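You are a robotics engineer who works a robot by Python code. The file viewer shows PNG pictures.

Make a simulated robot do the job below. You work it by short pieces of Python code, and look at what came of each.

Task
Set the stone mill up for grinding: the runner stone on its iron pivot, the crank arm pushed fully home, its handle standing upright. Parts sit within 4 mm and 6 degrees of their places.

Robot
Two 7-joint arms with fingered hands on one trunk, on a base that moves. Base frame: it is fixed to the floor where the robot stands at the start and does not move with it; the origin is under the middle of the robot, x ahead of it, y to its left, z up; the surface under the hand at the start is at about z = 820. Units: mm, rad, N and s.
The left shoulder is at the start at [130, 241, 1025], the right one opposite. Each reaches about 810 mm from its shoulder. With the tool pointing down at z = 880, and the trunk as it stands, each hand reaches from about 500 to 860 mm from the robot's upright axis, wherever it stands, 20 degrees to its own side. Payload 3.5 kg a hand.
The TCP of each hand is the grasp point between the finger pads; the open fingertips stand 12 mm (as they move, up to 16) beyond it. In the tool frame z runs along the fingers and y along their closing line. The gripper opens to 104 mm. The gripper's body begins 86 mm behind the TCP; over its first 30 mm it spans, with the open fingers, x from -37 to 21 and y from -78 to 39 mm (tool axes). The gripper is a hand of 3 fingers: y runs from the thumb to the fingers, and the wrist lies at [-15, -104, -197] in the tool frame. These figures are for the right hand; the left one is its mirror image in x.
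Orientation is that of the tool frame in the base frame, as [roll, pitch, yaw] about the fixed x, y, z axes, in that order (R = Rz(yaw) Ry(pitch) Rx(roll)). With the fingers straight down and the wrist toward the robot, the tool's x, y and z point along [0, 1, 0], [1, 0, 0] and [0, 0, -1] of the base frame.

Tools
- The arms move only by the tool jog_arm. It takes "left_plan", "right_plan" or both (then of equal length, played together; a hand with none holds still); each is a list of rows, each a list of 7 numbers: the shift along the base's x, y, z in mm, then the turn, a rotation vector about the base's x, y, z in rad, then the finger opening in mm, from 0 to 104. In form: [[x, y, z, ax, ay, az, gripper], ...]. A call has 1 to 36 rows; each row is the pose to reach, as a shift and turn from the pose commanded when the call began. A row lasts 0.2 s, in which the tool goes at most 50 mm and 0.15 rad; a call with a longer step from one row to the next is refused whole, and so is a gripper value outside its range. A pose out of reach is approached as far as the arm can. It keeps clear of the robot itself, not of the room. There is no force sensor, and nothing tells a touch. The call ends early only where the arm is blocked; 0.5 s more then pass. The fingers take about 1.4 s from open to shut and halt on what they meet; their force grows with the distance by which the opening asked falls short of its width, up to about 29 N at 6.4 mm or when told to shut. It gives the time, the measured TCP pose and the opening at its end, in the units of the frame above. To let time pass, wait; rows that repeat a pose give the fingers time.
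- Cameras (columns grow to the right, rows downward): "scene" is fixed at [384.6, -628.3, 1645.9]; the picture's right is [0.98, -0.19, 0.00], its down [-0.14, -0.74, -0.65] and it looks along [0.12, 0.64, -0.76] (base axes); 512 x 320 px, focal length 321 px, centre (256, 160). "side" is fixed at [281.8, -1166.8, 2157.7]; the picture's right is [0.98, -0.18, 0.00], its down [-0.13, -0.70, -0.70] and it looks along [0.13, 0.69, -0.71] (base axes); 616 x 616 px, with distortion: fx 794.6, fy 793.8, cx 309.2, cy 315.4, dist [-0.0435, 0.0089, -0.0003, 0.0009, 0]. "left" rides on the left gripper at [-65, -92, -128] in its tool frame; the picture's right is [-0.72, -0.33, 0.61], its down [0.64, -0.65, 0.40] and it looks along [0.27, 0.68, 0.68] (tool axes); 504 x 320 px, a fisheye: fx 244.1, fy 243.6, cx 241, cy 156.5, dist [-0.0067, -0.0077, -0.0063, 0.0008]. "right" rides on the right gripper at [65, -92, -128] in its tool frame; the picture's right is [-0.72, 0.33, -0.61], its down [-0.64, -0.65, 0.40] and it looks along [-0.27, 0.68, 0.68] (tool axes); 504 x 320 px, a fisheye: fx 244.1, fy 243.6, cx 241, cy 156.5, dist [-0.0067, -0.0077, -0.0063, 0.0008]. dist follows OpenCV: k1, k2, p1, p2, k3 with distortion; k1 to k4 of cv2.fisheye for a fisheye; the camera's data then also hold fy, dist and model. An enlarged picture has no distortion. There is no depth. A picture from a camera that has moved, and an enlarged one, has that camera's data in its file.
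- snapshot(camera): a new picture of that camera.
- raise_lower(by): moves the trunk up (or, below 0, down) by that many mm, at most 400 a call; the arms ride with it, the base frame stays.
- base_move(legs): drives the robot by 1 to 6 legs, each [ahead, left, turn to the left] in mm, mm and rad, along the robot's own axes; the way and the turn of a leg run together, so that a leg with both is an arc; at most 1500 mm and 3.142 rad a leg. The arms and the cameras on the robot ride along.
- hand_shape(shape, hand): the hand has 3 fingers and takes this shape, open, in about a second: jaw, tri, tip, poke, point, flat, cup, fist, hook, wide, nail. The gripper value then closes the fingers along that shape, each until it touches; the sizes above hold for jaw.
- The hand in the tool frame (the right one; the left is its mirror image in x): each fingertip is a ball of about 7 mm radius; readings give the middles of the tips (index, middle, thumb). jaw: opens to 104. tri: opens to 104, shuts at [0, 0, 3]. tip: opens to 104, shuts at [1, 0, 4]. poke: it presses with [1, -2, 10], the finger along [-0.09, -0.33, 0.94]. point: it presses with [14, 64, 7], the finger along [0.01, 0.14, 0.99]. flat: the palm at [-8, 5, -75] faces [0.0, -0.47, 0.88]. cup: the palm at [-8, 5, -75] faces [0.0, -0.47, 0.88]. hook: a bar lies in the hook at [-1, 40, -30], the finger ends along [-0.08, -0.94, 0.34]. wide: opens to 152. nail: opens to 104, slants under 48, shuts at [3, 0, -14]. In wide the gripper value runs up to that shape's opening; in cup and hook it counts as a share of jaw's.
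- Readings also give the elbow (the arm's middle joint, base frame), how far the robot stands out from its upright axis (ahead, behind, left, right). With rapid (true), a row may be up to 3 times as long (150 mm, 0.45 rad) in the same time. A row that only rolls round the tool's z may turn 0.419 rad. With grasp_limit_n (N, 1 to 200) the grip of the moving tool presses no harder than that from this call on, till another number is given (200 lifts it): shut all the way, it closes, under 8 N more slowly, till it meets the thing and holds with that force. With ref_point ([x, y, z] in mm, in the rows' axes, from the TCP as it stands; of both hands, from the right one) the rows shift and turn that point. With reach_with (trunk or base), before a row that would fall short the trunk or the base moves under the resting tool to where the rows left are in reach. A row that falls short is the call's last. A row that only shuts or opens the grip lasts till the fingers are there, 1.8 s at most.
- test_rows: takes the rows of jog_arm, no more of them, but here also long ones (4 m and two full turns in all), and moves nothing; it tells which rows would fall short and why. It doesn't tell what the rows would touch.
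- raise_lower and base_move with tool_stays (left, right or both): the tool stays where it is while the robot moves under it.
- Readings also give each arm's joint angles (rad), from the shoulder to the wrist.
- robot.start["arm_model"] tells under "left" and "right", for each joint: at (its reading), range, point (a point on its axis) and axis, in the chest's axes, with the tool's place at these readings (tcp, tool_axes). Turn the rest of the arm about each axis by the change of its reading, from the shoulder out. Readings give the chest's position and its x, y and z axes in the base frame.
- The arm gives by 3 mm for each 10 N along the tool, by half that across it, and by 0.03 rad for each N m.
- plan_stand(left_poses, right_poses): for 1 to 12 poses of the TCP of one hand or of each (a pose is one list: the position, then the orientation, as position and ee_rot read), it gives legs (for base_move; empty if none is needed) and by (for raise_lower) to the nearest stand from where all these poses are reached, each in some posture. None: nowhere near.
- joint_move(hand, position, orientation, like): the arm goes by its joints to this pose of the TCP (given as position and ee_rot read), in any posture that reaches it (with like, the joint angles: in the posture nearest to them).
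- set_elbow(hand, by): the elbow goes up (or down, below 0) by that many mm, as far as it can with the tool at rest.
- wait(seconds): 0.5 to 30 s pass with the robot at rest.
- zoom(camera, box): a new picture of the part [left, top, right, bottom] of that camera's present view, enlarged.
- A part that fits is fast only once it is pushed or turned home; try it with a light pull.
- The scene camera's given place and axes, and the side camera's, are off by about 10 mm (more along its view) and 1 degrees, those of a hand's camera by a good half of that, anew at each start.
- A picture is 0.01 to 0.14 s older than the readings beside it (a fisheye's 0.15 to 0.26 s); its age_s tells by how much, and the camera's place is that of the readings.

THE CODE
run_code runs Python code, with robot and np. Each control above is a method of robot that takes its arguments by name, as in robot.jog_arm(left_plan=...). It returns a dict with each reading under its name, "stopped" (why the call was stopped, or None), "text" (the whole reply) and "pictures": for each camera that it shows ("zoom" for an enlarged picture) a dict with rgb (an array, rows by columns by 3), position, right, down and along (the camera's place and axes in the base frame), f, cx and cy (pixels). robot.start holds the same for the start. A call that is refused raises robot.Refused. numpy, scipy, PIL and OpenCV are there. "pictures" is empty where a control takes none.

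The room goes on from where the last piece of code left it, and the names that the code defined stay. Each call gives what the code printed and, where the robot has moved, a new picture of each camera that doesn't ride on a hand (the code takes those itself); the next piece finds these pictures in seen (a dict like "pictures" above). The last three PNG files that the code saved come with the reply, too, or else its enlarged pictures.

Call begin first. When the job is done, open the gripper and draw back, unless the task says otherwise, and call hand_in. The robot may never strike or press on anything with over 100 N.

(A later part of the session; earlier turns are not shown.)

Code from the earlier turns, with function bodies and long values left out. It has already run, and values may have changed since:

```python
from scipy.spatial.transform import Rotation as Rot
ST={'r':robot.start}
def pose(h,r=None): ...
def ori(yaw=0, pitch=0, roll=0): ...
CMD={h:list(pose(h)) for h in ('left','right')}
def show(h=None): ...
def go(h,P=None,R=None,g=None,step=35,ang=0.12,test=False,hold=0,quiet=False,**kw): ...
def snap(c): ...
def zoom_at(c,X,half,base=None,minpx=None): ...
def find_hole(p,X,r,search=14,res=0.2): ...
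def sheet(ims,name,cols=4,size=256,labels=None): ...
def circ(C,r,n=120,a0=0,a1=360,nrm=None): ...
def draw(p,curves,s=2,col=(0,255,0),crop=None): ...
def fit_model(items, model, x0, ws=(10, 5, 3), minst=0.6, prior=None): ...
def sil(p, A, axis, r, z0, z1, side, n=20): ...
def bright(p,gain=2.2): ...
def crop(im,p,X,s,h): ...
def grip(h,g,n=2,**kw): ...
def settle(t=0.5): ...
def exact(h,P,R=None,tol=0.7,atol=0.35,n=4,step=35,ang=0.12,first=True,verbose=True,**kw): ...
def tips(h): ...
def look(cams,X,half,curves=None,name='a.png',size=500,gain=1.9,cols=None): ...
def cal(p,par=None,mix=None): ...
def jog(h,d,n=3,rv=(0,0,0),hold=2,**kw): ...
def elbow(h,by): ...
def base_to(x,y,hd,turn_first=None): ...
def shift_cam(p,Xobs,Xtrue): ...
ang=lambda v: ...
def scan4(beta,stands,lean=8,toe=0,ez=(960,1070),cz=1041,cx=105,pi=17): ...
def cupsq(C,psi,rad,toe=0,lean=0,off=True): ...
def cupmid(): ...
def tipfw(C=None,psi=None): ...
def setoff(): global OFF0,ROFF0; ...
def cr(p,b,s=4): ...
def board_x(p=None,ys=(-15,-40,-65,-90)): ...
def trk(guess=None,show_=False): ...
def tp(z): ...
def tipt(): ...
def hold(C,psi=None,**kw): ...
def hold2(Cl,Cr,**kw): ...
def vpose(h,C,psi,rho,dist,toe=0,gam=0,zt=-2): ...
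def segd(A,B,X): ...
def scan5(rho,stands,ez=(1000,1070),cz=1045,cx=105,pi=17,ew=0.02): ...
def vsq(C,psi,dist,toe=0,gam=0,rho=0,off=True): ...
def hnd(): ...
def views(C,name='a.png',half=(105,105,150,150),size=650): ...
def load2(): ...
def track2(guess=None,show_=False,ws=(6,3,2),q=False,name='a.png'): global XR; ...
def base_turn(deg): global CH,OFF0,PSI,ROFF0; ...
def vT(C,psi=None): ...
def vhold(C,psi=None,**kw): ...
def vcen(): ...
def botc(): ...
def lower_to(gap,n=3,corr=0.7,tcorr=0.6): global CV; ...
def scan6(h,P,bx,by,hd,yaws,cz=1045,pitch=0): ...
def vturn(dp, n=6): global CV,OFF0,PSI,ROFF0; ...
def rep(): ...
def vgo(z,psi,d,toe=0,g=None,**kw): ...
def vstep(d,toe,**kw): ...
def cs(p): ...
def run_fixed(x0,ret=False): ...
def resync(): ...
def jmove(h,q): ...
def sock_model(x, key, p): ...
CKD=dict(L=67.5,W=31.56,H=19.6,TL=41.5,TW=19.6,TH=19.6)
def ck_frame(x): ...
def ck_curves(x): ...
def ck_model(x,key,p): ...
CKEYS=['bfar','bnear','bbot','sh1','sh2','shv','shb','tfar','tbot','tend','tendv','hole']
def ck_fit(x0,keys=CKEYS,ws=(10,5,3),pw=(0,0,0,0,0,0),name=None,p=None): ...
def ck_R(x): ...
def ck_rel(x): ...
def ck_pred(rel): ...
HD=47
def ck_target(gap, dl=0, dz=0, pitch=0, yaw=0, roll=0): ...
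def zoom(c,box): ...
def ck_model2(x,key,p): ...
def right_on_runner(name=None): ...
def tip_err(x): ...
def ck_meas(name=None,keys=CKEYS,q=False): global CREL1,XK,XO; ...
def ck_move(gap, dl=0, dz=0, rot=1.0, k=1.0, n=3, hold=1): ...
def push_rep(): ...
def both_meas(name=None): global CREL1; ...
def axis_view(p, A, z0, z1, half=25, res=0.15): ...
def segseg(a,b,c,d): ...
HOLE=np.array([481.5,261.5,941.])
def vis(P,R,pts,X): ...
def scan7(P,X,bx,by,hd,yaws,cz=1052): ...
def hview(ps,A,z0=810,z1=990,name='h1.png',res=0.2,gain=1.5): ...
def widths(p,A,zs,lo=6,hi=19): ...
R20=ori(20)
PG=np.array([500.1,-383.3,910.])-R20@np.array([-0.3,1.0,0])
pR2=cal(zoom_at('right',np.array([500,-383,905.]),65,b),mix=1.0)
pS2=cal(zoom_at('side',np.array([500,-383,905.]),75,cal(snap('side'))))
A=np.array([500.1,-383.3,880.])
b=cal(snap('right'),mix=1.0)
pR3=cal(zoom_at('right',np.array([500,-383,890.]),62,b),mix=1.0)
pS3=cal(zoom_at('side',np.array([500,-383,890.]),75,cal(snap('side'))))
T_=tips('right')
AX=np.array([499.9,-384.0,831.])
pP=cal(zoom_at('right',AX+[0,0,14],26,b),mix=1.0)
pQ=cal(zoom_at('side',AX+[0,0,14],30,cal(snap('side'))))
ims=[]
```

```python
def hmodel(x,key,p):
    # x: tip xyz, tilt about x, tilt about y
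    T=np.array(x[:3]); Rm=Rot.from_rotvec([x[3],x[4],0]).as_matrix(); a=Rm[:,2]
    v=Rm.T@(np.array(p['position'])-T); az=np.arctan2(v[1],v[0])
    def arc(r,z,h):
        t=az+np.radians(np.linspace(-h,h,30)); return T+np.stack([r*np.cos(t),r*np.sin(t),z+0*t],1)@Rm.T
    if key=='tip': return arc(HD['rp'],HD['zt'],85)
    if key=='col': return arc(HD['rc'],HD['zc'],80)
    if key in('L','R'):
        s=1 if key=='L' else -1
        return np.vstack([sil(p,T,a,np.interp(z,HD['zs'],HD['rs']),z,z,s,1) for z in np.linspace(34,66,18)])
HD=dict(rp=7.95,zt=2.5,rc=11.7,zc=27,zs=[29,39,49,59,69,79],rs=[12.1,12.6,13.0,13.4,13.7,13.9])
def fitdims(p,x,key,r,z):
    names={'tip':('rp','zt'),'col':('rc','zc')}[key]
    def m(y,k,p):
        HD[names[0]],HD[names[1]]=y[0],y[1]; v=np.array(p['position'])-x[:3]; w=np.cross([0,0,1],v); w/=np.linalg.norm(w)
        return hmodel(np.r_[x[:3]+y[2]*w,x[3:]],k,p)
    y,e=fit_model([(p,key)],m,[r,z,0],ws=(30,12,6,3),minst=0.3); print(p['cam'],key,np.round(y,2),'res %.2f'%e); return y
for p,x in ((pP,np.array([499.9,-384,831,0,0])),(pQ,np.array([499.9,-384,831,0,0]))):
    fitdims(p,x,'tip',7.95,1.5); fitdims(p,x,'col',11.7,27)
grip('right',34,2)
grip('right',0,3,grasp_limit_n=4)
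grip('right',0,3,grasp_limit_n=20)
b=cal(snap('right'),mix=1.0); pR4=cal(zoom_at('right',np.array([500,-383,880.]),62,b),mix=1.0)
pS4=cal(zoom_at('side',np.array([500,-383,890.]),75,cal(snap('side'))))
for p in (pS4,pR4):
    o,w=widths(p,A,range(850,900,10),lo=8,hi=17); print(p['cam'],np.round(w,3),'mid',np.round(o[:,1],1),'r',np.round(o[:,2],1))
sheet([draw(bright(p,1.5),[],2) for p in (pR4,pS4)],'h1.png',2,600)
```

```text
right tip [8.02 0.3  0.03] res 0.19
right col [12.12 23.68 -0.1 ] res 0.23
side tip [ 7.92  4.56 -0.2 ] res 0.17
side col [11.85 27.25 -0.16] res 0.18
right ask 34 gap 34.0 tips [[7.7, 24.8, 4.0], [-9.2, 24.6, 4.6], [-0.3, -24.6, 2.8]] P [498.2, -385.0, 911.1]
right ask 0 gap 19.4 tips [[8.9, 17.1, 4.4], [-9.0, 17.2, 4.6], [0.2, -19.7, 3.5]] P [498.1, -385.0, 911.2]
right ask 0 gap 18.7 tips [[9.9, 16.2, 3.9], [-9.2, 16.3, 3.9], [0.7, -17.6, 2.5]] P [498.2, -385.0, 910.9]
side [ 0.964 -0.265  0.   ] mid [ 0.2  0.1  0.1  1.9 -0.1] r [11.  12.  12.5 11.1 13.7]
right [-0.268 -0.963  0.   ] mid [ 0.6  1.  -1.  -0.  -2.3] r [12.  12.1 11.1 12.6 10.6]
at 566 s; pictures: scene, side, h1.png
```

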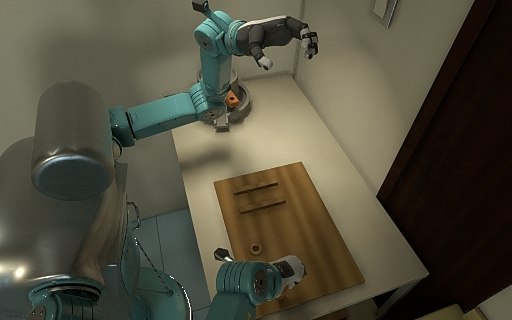

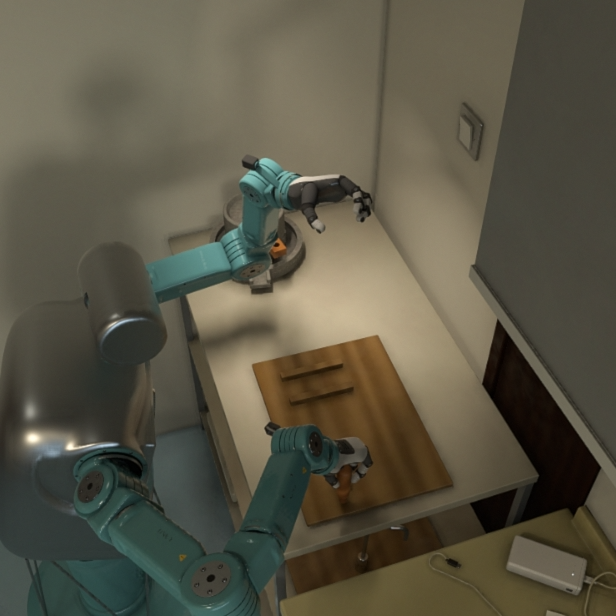

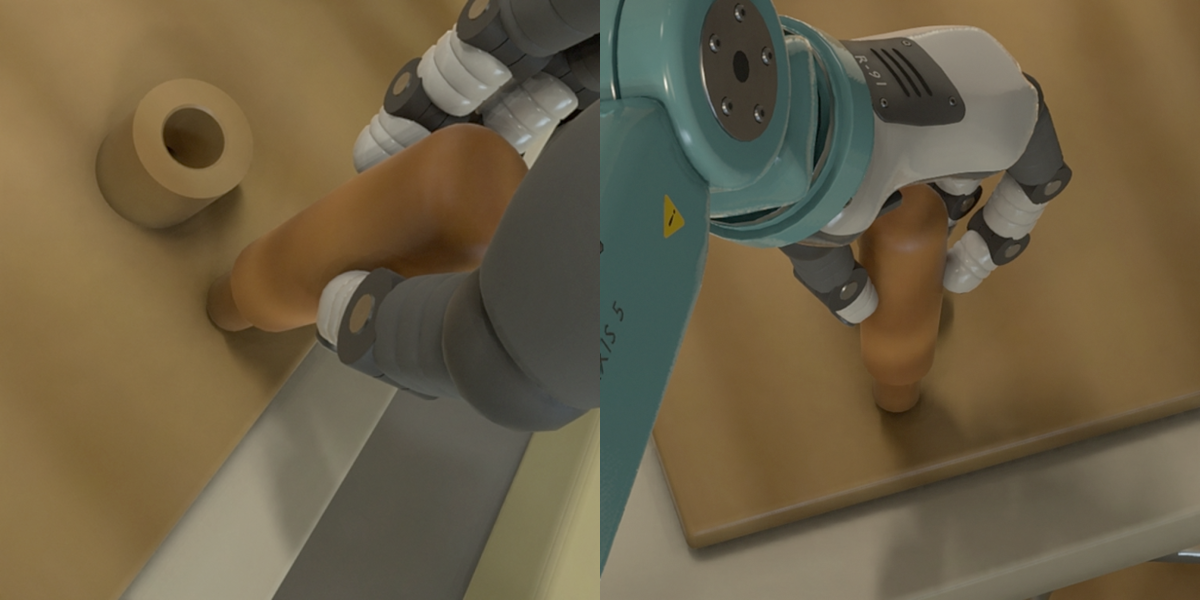

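```python
HD.update(rp=7.97,zt=2.5,rc=12.0,zc=25.7)
jog('right',[0,0,12],n=3)
def hfit(ps,x0,keys=('tip','col','L','R'),ws=(14,7,3),pw=(0,0,0,0,0),name=None,half=45):
    x0=np.array(x0,float); items=[(p,k) for p in ps for k in (keys if not isinstance(keys,dict) else keys[p['cam']])]
    x,e=fit_model(items,hmodel,x0,ws=ws,minst=0.3,prior=lambda x:(x-x0)*np.array(pw))
    P,R=pose('right'); print('  tip',np.round(x[:3],2),'tilt',np.round(np.degrees(x[3:]),2),'res %.2f'%e,'tool',np.round(R.T@(x[:3]-P),2))
    if name:
        ims=[]
        for p in ps:
            C=x[:3]+[0,0,25]; ax=(C-p['position'])@p['along']; s=600/2/(half*p['f']/ax)
            ims.append(crop(draw(bright(p,1.8),[hmodel(x,k,p) for q,k in items if q is p],s),p,C,s,300))
        sheet(ims,name,len(ims),600)
    return x
X0=np.array([499.9,-384,843,0,0])
b=cal(snap('right'),mix=1.0); p1=cal(zoom_at('right',X0[:3]+[0,0,30],48,b),mix=1.0); p2=cal(zoom_at('side',X0[:3]+[0,0,30],60,cal(snap('side'))))
x=hfit([p1,p2],X0,keys={'right':('tip','col','L'),'side':('tip','col','L','R')},name='h1.png')
```

```text
right P [ 498.4 -383.5  923.7] cmd-meas [ 4.522 -1.492  3.74 ] rot [0.088 0.46  0.29 ] gap 18.7
  tip [ 499.57 -381.72  842.11] tilt [0.09 0.41] res 0.43 tool [ 1.26  1.66 81.59]
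at 567 s; pictures: scene, side, h1.png
```

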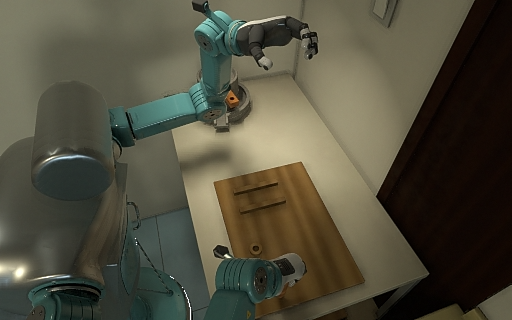

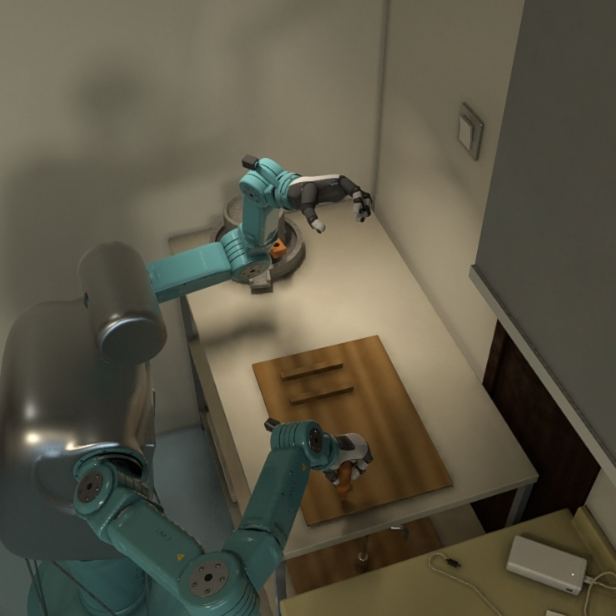

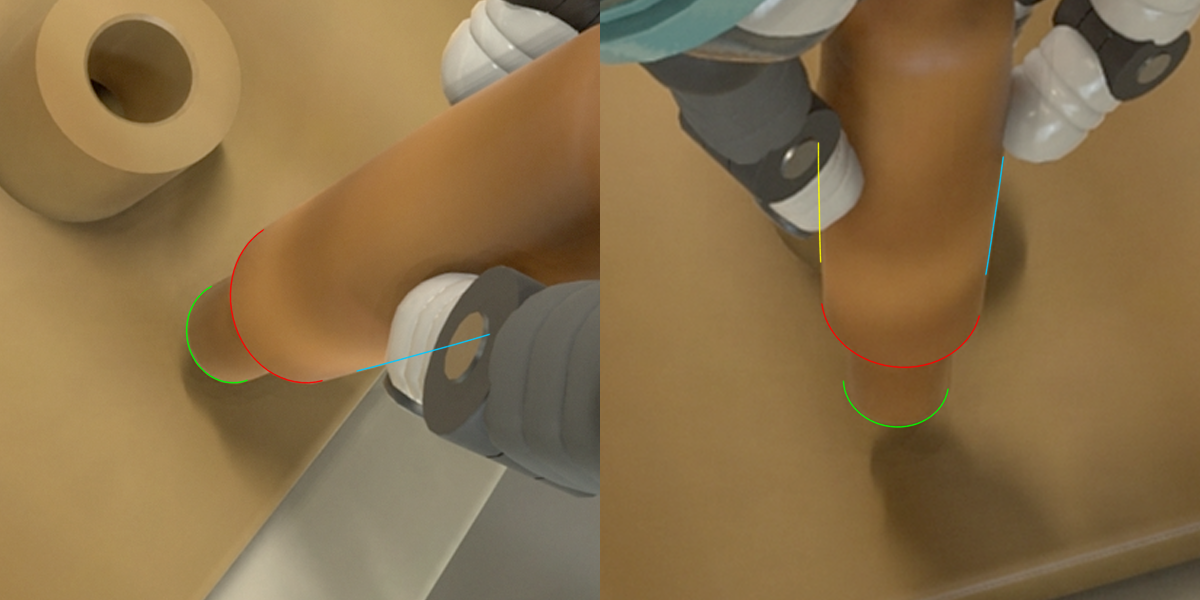

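```python
TIPT=np.array([1.26,1.66,81.0])
go('right',CMD['right'][0]+[0,0,180],step=20)
scan7(HOLE+[0,0,62],HOLE,-27,-185,47,[90,105,120])
scan7(HOLE+[0,0,62],HOLE,22,-185,47,[105])
t=go('right',np.array([600,-260,1104.]),ori(58),test=True)
```

```text
right P [ 500.4 -385.  1101.7] err [-2.522 -0.008 -5.74 ] rerr(deg) [-0.088 -0.46  -0.29 ] gap 17.4 elb [250.2, -640.1, 1192.6] q [2.649, 0.871, -1.684, 1.799, 1.808, -1.393, 0.62]
t 569.8 base [-27.0, -185.0, -0.005] out [620.0, 240.0, 369.0, 520.0] chest [77.3, -185.4, 1044.2]
base -27 -185 hd47:
   90: | e0 m0.19 ez1002 w264 v5/8 | e0 m0.71 ez1100 w264 v37/44 | e0 m0.44 ez1199 w264 v15/26
   105: | e0 m0.28 ez1029 w260 v21/29 | e0 m0.68 ez1100 w260 v43/51 | e0 m0.32 ez1189 w260 v17/30
   120: | e0 m0.20 ez1050 w252 v13/22 | e0 m0.55 ez1100 w251 v35/45 | e0 m0.00 ez1179 w252 v2/16
base 22 -185 hd47:
   105: | e0 m0.23 ez1009 w260 v43/50 | e0 m0.71 ez1099 w260 v74/79 | e0 m0.52 ez1193 w260 v61/69
every row is in reach
right fingertips at the last pose, as now bent (base frame): [[598.0, -240.0, 1096.0], [613.0, -251.0, 1096.0], [586.0, -274.0, 1097.0]]
at 570 s; pictures: scene, side
```

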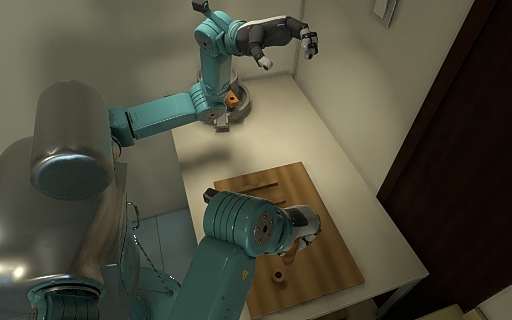

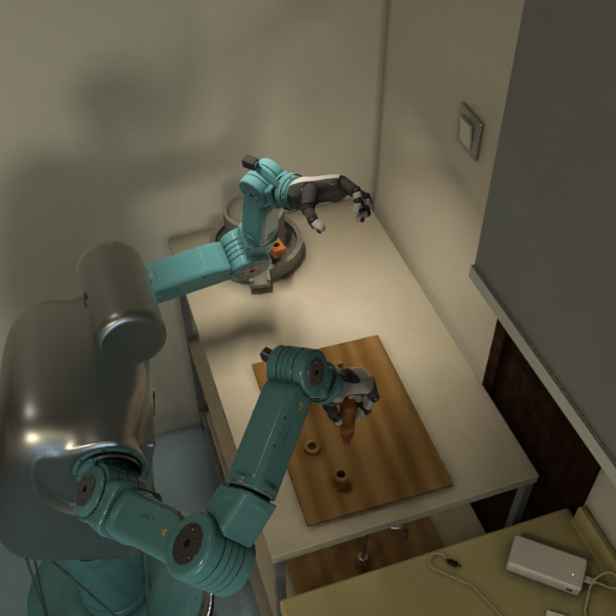

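```python
HK={'right':('tip','col','R'),'side':('tip','col','L','R'),'scene':('tip','col','L','R')}
def hguess():
    P,R=pose('right'); return np.r_[P+R@TIPT,0,0]
X0=hguess(); b=cal(snap('right'),mix=1.0); p1=cal(zoom_at('right',X0[:3]+[0,0,30],48,b),mix=1.0); p2=cal(zoom_at('side',X0[:3]+[0,0,30],60,cal(snap('side'))))
x=hfit([p1,p2],X0,keys=HK,name='h1.png'); print(ST['r']['right_fingertips'],ST['r']['right_finger_gap'])
ims=[]
for c in ('scene','side'):
    p=cal(zoom_at(c,HOLE,50,cal(snap(c)))); Xn,r,e,v=find_hole(p,HOLE,8.3,6); print(c,Xn,r,e); ims.append(np.clip(v*1.5,0,255)); ims.append(p['rgb'])
sheet(ims,'h2.png',2,450)
```

```text
tip [ 501.39 -383.7  1021.74] tilt [-0.51 -0.46] res 0.39 tool [ 0.88  1.33 79.96]
[[8.4, 15.7, 4.8], [-9.2, 15.2, 3.7], [1.6, -19.2, 2.9]] 17.4
scene [481.182 260.404 941.   ] 8.461013512283984 0.09341184402507655
side [481.688 259.759 941.   ] 8.071457448908193 0.5547409537971747
at 570 s; pictures: h1.png, h2.png
```

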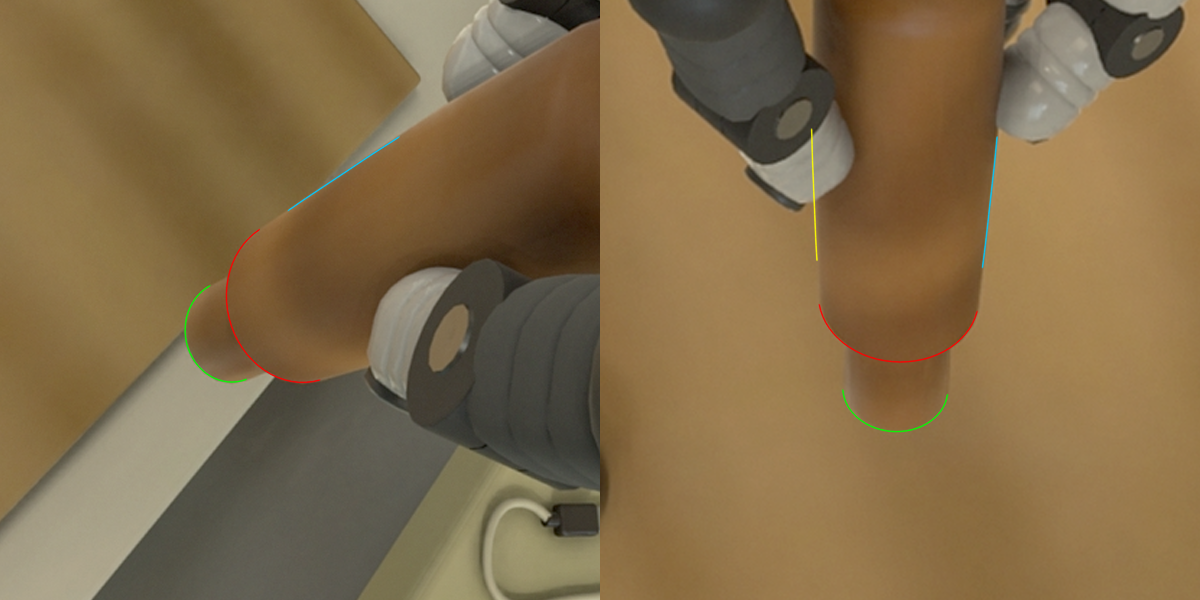

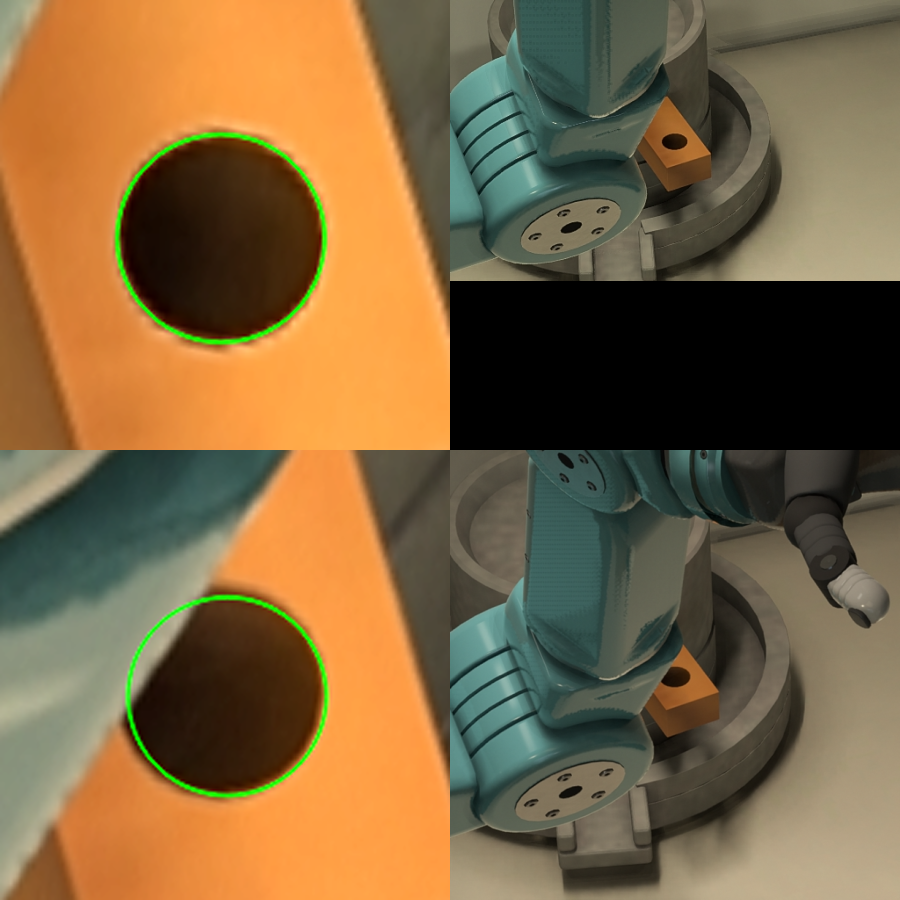

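```python
grip('right',0,2,grasp_limit_n=14)
go('right',np.array([600,-275,1106.]),ori(58),step=25,ang=0.08)
print(ST['r']['right_fingertips'],ST['r']['right_finger_gap'])
base_to(22,-185,25)
print(ST['r']['right_fingertips'],ST['r']['right_finger_gap'])
```

```text
right ask 0 gap 17.7 tips [[8.4, 15.7, 4.8], [-8.1, 16.0, 3.6], [-0.5, -18.8, 2.8]] P [500.3, -385.0, 1103.5]
right P [ 595.3 -272.3 1101. ] err [-4.7  2.7 -5. ] rerr(deg) [ 0.355 -0.36  -0.463] gap 18.3 elb [351.4, -522.8, 1177.3] q [2.358, 0.414, -1.515, 1.089, 2.028, -1.358, -0.236]
t 573.1 base [-27.0, -185.1, -0.005] out [665.0, 240.0, 369.0, 402.0] chest [77.1, -185.6, 1044.3]
[[8.4, 15.7, 4.8], [-9.4, 15.3, 4.5], [-0.5, -18.8, 2.8]] 18.3
time: 575.6
left P [ 521.4   52.  1361.7] err [ 1.986 -2.328 -3.3  ] rerr(deg) [-0.078  0.154 -0.175] gap 49.2 elb [273.4, 274.1, 1052.2] q [1.824, 0.246, -0.408, 1.686, 1.047, -1.012, 1.6]
right P [ 622.9    4.7 1101.7] err [-5.407  0.381 -5.   ] rerr(deg) [ 0.477 -0.169 -0.463] gap 18.4 elb [508.7, -326.8, 1173.7] q [2.358, 0.414, -1.515, 1.091, 2.026, -1.358, -0.234]
t 575.6 base [23.1, -181.9, 0.446] out [665.0, 240.0, 369.0, 402.0] chest [119.2, -141.0, 1045.8]
left wall clearance {'sh': 296, 'el': 144, 'wr': 251, 'cam': 353, 'tips': 447}
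[[8.4, 15.7, 4.8], [-9.4, 15.3, 4.5], [-0.5, -18.8, 2.8]] 18.4
at 576 s; pictures: scene, side
```

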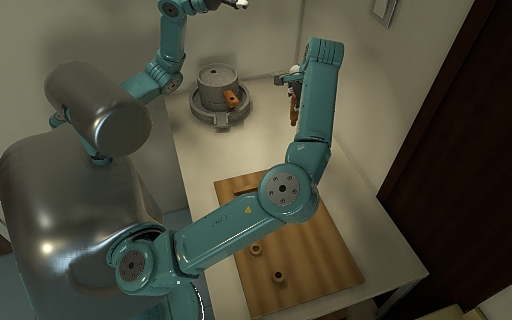

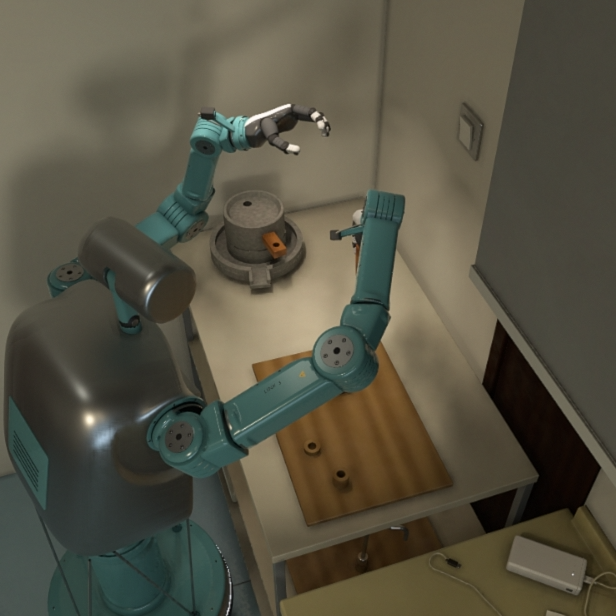

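```python
xr=run_fixed([445.5,376.5,0,0,0,np.radians(288)])
REF={}
for c in ('scene','side'):
    p=cal(zoom_at(c,HOLE,50,cal(snap(c)))); REF[c]=p; Xn,r,e,v=find_hole(p,HOLE,8.3,6); print(c,Xn,r,e)
print(CKD,CKEYS)
base_to(23.1,-181.9,47)
```

```text
scene runner - bed [-0.8  2.1] yaw 283.4 res 0.20
    side runner - bed [-0.7  1.8] yaw 284.6 res 0.38
scene [481.19  260.434 941.   ] 8.476826745916952 0.109879432925589
side [481.097 260.161 941.   ] 8.479854606974238 0.06567893240733629
{'L': 67.5, 'W': 31.56, 'H': 19.6, 'TL': 41.5, 'TW': 19.6, 'TH': 19.6} ['bfar', 'bnear', 'bbot', 'sh1', 'sh2', 'shv', 'shb', 'tfar', 'tbot', 'tend', 'tendv', 'hole']
time: 577.4
left P [ 401.3  215.5 1359.6] err [ 2.692 -1.455 -3.3  ] rerr(deg) [-0.128  0.116 -0.175] gap 49.2 elb [95.2, 326.6, 1053.1] q [1.824, 0.246, -0.408, 1.686, 1.047, -1.012, 1.6]
right P [ 513.   208.8 1101.9] err [-5.181 -1.594 -5.   ] rerr(deg) [ 0.505  0.015 -0.463] gap 18.4 elb [526.3, -142.5, 1174.5] q [2.358, 0.414, -1.515, 1.091, 2.026, -1.358, -0.234]
t 577.4 base [22.5, -185.6, 0.815] out [666.0, 240.0, 369.0, 402.0] chest [95.3, -107.6, 1044.9]
left wall clearance {'sh': 297, 'el': 60, 'wr': 137, 'cam': 232, 'tips': 258}
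at 577 s; pictures: scene, side, 1681_zoom.png, 1683_zoom.png, 1685_zoom.png
```

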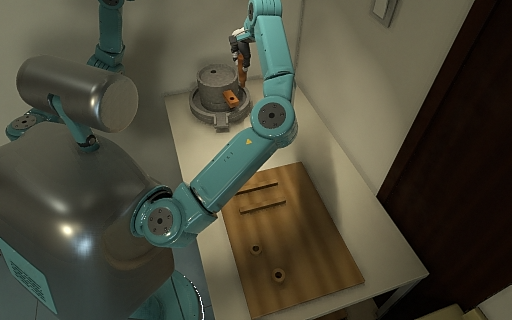

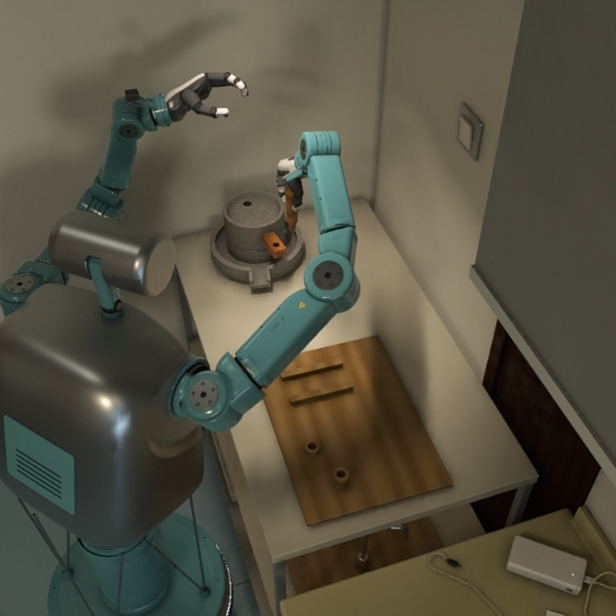

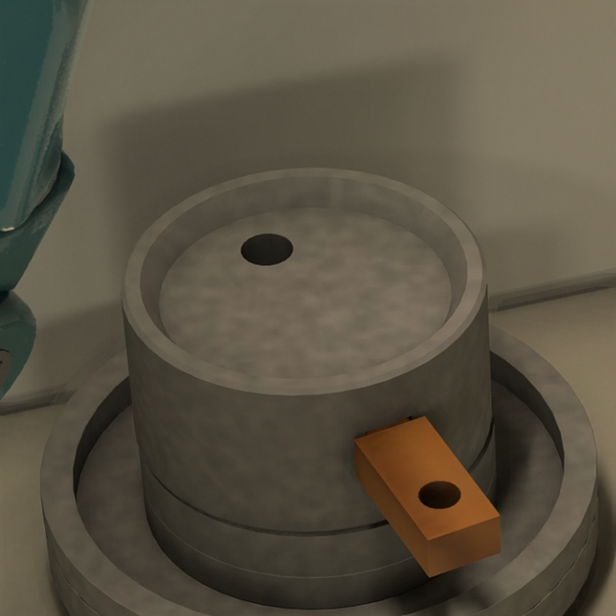

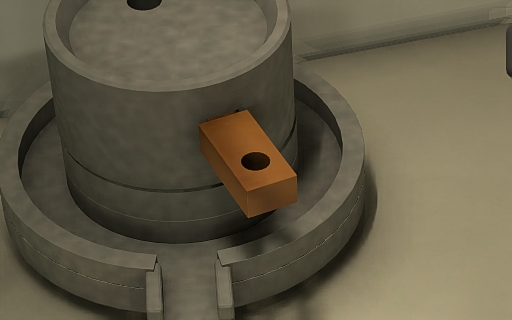

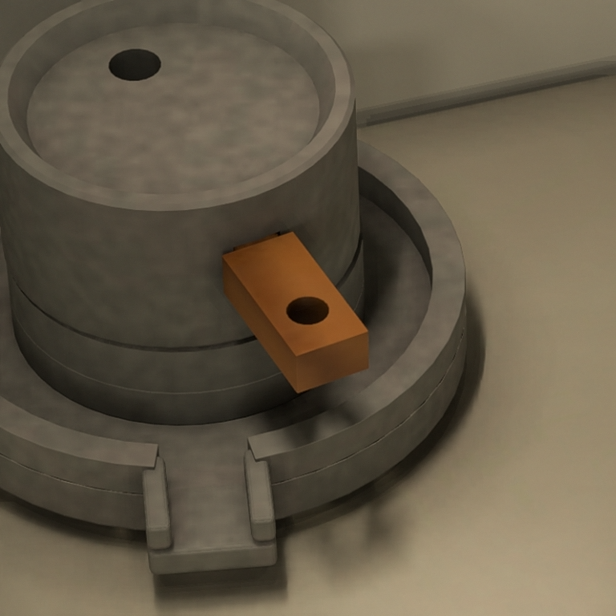

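```python
HOLE=np.array([481.2,260.9,940.5]); R105=ori(105); TIPT=np.array([1.0,1.4,80.5])
PI=HOLE-R105@TIPT
go('right',PI+[0,0,70]+(CMD['right'][0]-pose('right')[0]),R105,step=20)
elbow('right',-45)
exact('right',PI+[0,0,20],R105,step=12)
X0=hguess(); ps=look(('right','scene','side'),HOLE+[0,0,30],55,lambda p:[hmodel(X0,k,p) for k in HK[p['cam']]]+[circ(HOLE,8.5)],'h1.png',500,1.7,3)
```

```text
right P [ 482.9  258.7 1091.5] err [-4.809 -2.701 -4.5  ] rerr(deg) [ 0.446  0.237 -0.184] gap 18.0 elb [498.5, -93.6, 1172.8] q [2.323, 0.232, -1.501, 0.925, 1.993, -1.335, -0.237]
t 578.7 base [22.5, -185.6, 0.815] out [681.0, 240.0, 369.0, 350.0] chest [95.5, -107.7, 1044.9]
right P [ 485.1  259.5 1090. ] err [-2.609 -1.901 -6.   ] rerr(deg) [ 0.447  0.237 -0.299] gap 18.0 elb [502.6, -72.1, 1133.4] q [2.164, 0.185, -1.087, 0.923, 1.621, -1.529, -0.188]
t 580.0 base [22.6, -185.5, 0.815] out [682.0, 240.0, 371.0, 348.0] chest [99.3, -105.9, 1039.4]
left wall clearance {'sh': 296, 'el': 59, 'wr': 137, 'cam': 231, 'tips': 256}
right at [ 482.4  260.  1040.4] rest [ 0.128 -0.193  0.6  ] [0.099 0.204 0.069] cmd-meas [3.796 2.062 5.24 ] elb [521.7, -77.7, 1096.8] gap 19.0
at 584 s; pictures: scene, side, h1.png
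```

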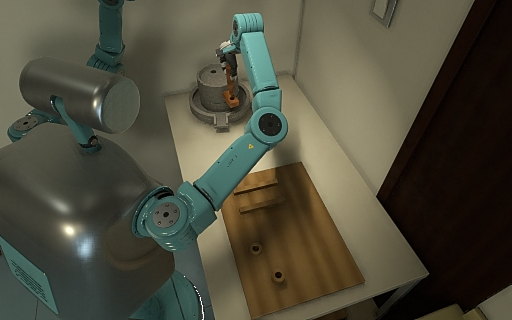

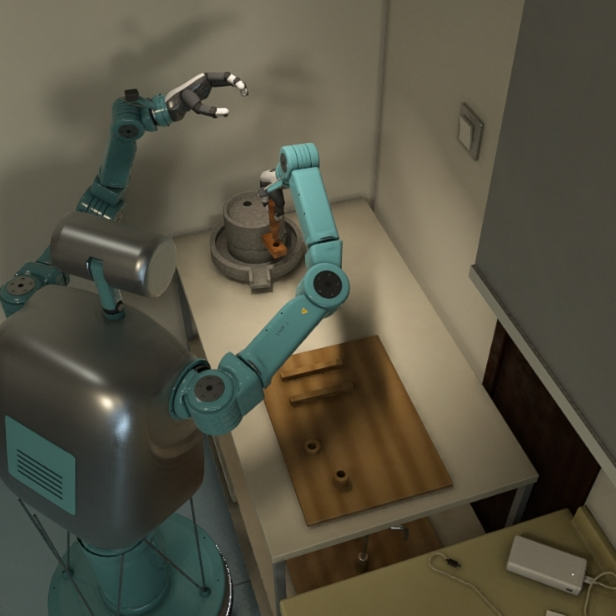

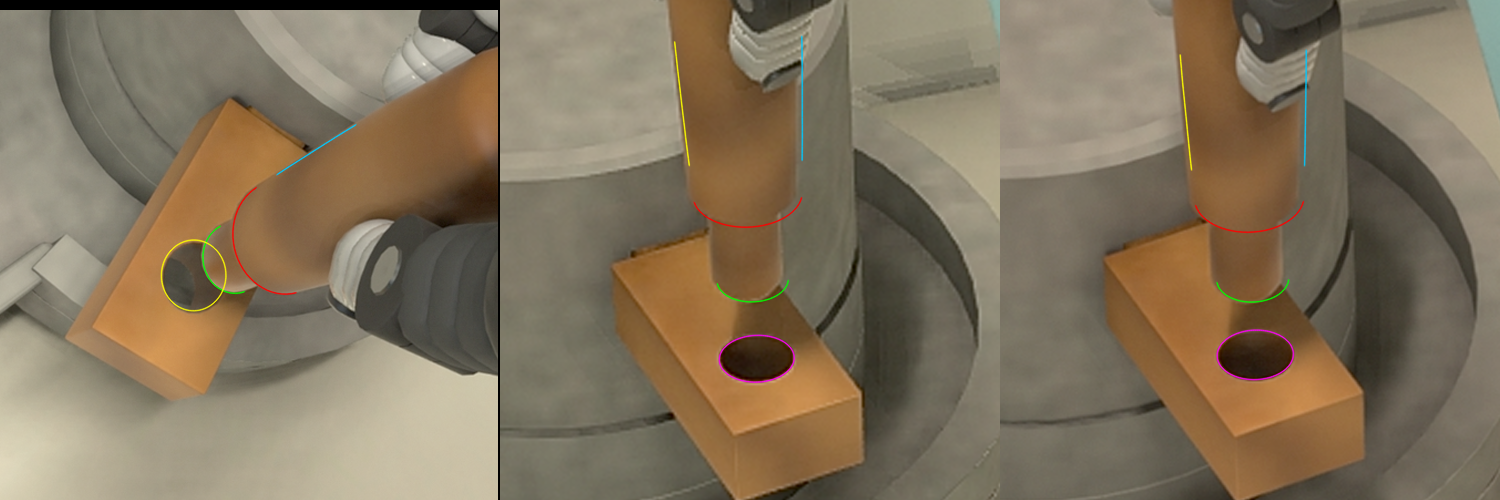

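```python
def hole_arc(x,key,p,h=None):
    az=np.radians(ang(np.array(p['position'])-HOLE)); t=az+np.radians(np.linspace(-HARC[p['cam']],HARC[p['cam']],36))
    return np.array([x[0],x[1],HOLE[2]])+8.48*np.stack([np.cos(t),np.sin(t),0*t],1)
HARC={'right':110,'scene':175,'side':175}
def rel(name='h1.png',x0=None,arcs=None):
    if arcs: HARC.update(arcs)
    ps=[]; X0=hguess() if x0 is None else x0
    for c in ('right','scene','side'):
        b=cal(snap(c),mix=1.0); p=cal(zoom_at(c,HOLE+[0,0,28],45,b),mix=1.0)
        y,e=fit_model([(p,'h')],hole_arc,HOLE[:2],ws=(14,7,3) if c=='right' else (6,4,2),minst=0.4); print('  ',c,'hole seen',np.round(y-HOLE[:2],2),'res %.2f'%e)
        ps.append(shift_cam(p,np.r_[y,HOLE[2]],HOLE))
    x=hfit(ps,X0,keys=HK,ws=(10,5,3))
    print('  tip-hole',np.round(x[:3]-HOLE,2))
    ims=[]
    for p in ps:
        C=HOLE+[0,0,22]; ax=(C-p['position'])@p['along']; s=500/2/(36*p['f']/ax)
        ims.append(crop(draw(bright(p,1.7),[hmodel(x,k,p) for k in HK[p['cam']]]+[hole_arc(HOLE,'h',p)],s),p,C,s,250))
    sheet(ims,name,3,500); return x,ps
x,ps=rel()
```

```text
right hole seen [0.67 0.25] res 0.19
   scene hole seen [0.04 0.08] res 0.20
   side hole seen [-0.04 -0.28] res 0.20
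  tip [480.02 260.33 961.64] tilt [0.61 0.09] res 0.50 tool [ 2.45  1.13 78.75]
  tip-hole [-1.18 -0.57 21.14]
at 584 s; pictures: h1.png
```

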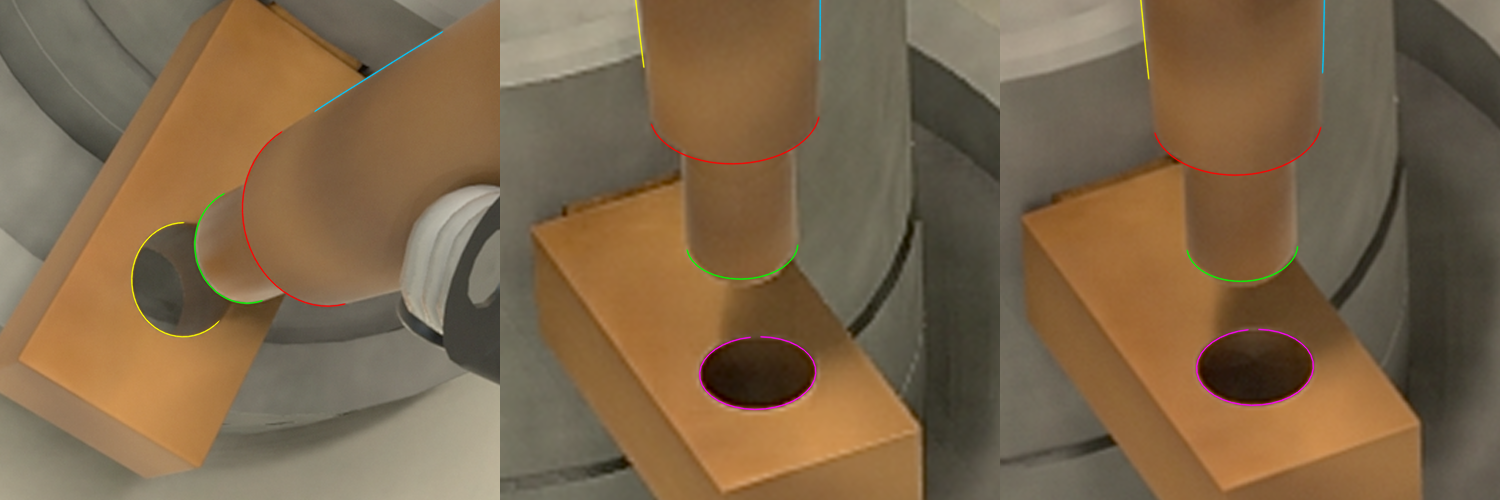

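```python
grip('right',0,2,grasp_limit_n=20)
jog('right',[1.3,0.3,-16],n=5)
x,ps=rel(x0=x+[1.3,0.3,-16,0,0],arcs={'right':75,'scene':100,'side':100})
```

```text
right ask 0 gap 18.6 tips [[8.2, 15.9, 3.9], [-9.2, 14.9, 3.9], [1.3, -18.4, 3.4]] P [482.4, 260.0, 1040.4]
right P [ 483.8  260.3 1024.8] cmd-meas [3.696 2.062 4.84 ] rot [-0.568  0.028  0.406] gap 18.3
   right hole seen [0.97 0.84] res 0.20
   scene hole seen [0.12 0.23] res 0.19
   side hole seen [ 0.02 -0.15] res 0.20
  tip [480.53 259.17 946.15] tilt [-0.22  0.25] res 0.42 tool [ 3.69 -0.05 78.64]
  tip-hole [-0.67 -1.73  5.65]
at 586 s; pictures: scene, side, h1.png
```

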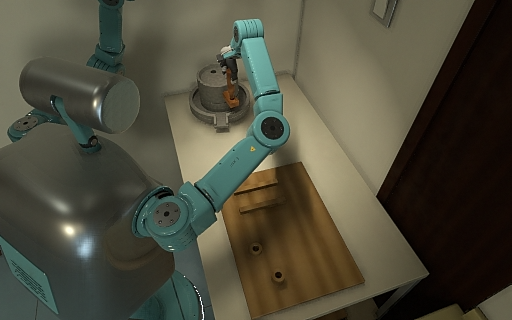

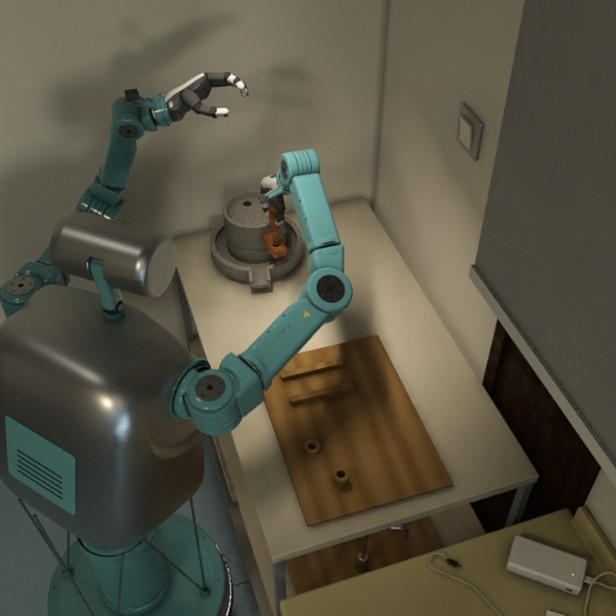

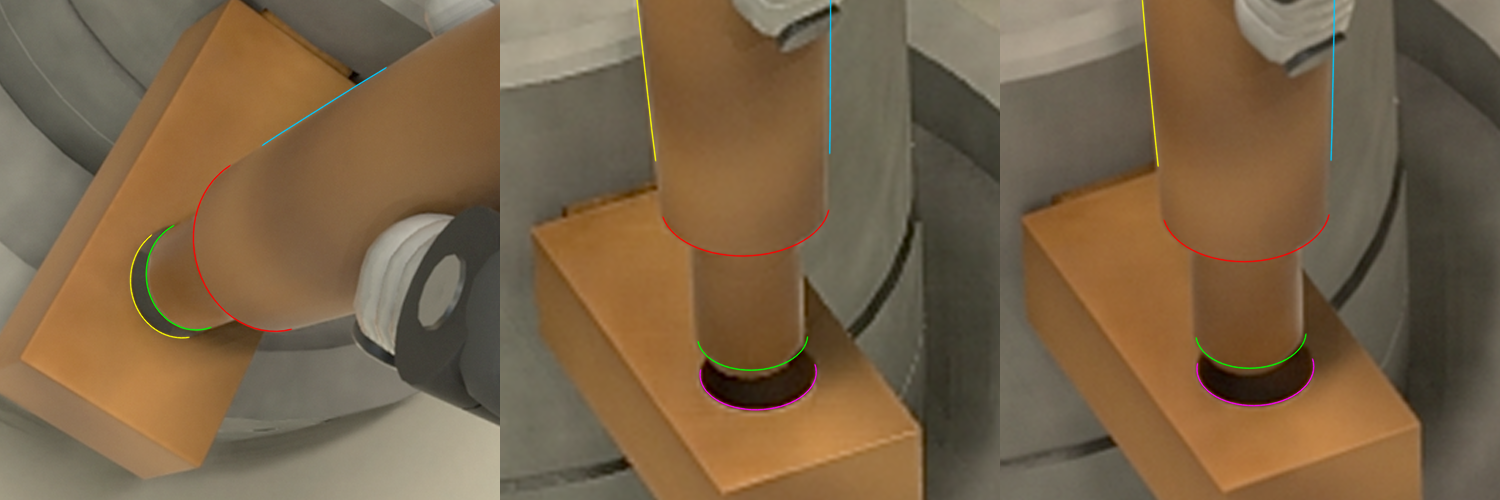

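```python
jog('right',[0.9,1.5,-3],n=3)
x,ps=rel(x0=x+[0.9,1.5,-3,0,0],arcs={'right':60,'scene':90,'side':90})
```

```text
right P [ 483.5  262.1 1021.4] cmd-meas [4.896 1.762 5.24 ] rot [-0.568  0.028  0.406] gap 18.3
   right hole seen [0.07 0.23] res 0.10
   scene hole seen [0.12 0.25] res 0.10
   side hole seen [ 0.05 -0.15] res 0.17
  tip [481.04 261.57 942.82] tilt [-0.27  0.49] res 0.37 tool [ 2.75  0.33 78.58]
  tip-hole [-0.16  0.67  2.32]
at 587 s; pictures: scene, side, h1.png
```

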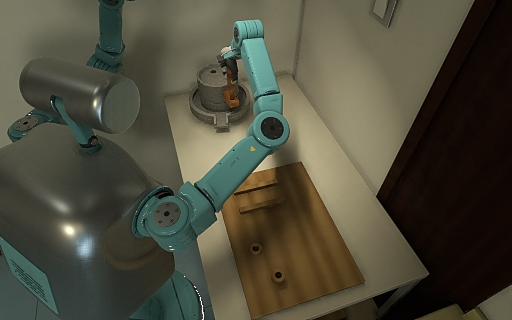

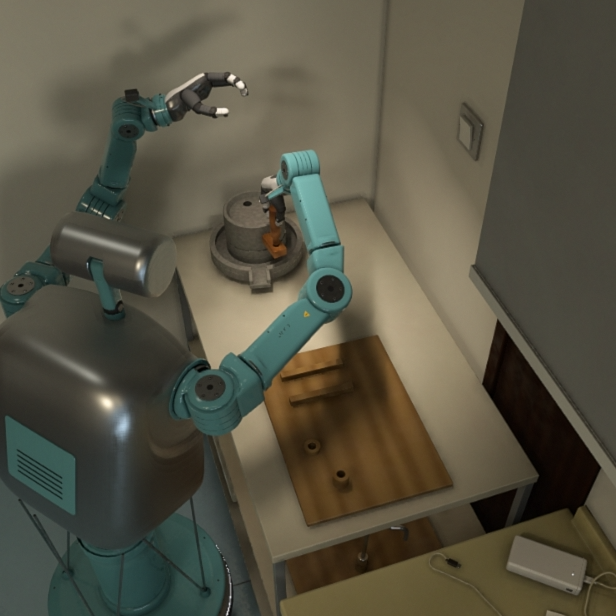

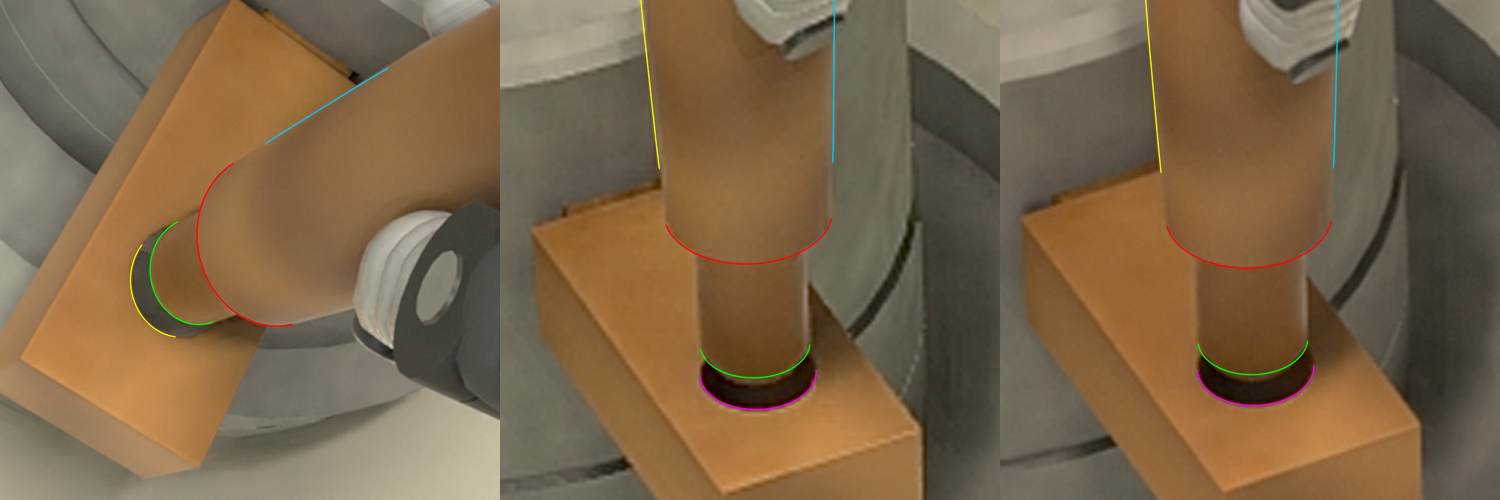

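```python
jog('right',[0.1,-0.4,-9],n=5)
HK2={'right':('col','R'),'side':('col','L','R'),'scene':('col','L','R')}
def rel2(x0,name='h1.png'):
    ps=[cal(zoom_at(c,HOLE+[0,0,28],45,cal(snap(c),mix=1.0)),mix=1.0) for c in ('right','scene','side')]
    x=hfit(ps,x0,keys=HK2,ws=(10,5,3),pw=(0,0,0,20,20)); print('  tip-hole',np.round(x[:3]-HOLE,2))
    ims=[]
    for p in ps:
        C=HOLE+[0,0,18]; ax=(C-p['position'])@p['along']; s=500/2/(40*p['f']/ax)
        ims.append(crop(draw(bright(p,1.7),[hmodel(x,k,p) for k in HK2[p['cam']]],s),p,C,s,250))
    sheet(ims,name,3,500); return x,ps
x,ps=rel2(x+[0,-0.4,-9,0,0])
```

```text
right P [ 483.7  262.4 1012.4] cmd-meas [4.796 1.062 5.24 ] rot [-0.568  0.028  0.406] gap 16.0
  tip [482.27 261.65 930.44] tilt [-4.18  1.36] res 0.44 tool [ 1.82 -0.14 81.95]
  tip-hole [  1.07   0.75 -10.06]
at 589 s; pictures: scene, side, h1.png
```

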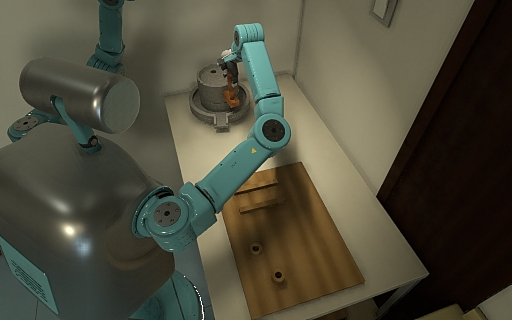

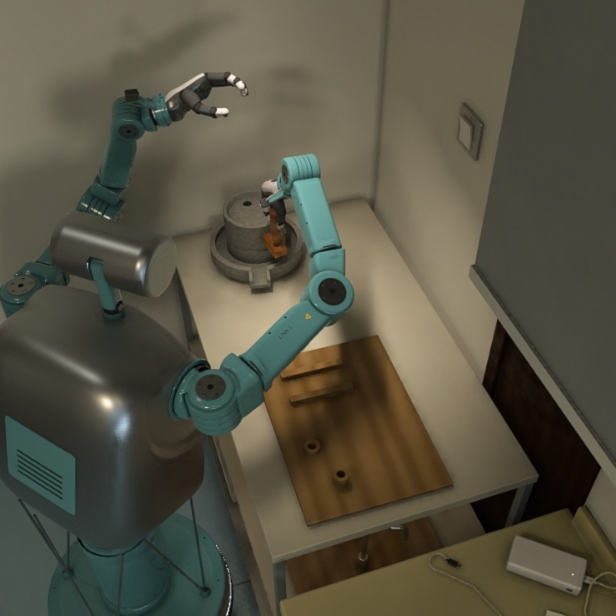

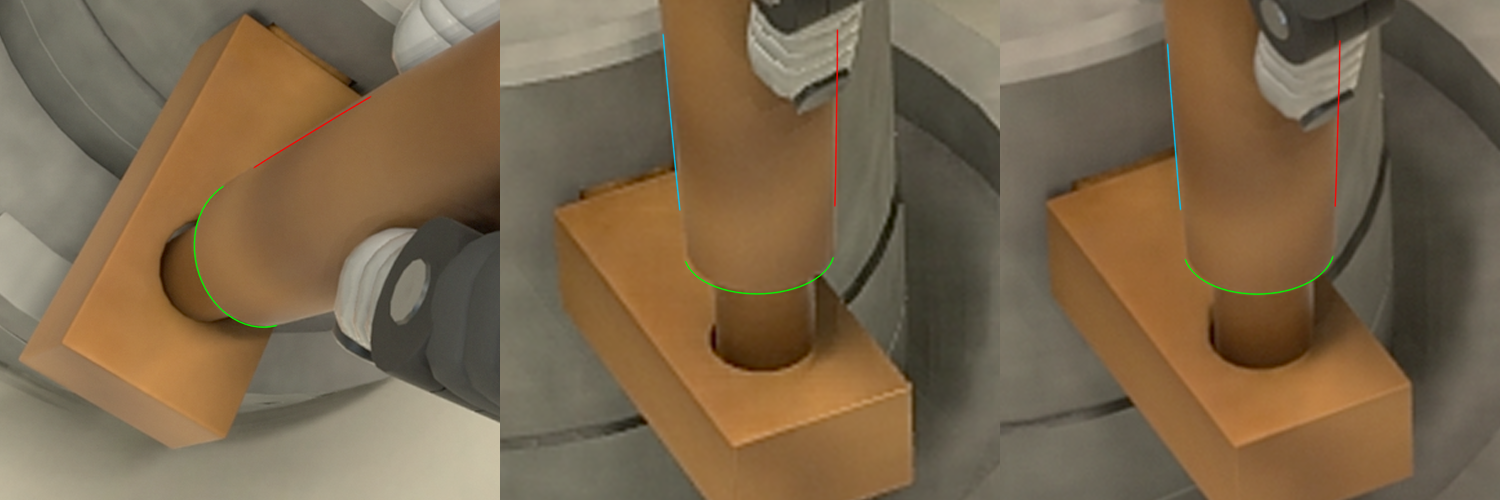

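```python
print(ST['r']['right_fingertips'],ST['r']['right_finger_gap']); settle(0.5); print(ST['r']['right_fingertips'],ST['r']['right_finger_gap'])
ps=look(('right','scene','side'),HOLE+[0,0,50],70,None,'h1.png',500,1.7,3)
x,ps=rel2(x,'h2.png')
```

```text
[[8.1, 15.8, 4.5], [-9.2, 14.9, 3.9], [0.2, -19.0, 2.5]] 16.0
[[8.1, 15.8, 4.5], [-9.2, 14.9, 3.9], [0.2, -19.0, 2.5]] 16.0
  tip [482.21 261.58 930.09] tilt [-4.79  1.58] res 0.44 tool [ 1.73 -0.19 82.3 ]
  tip-hole [  1.01   0.68 -10.41]
at 589 s; pictures: scene, side, h1.png, h2.png
```

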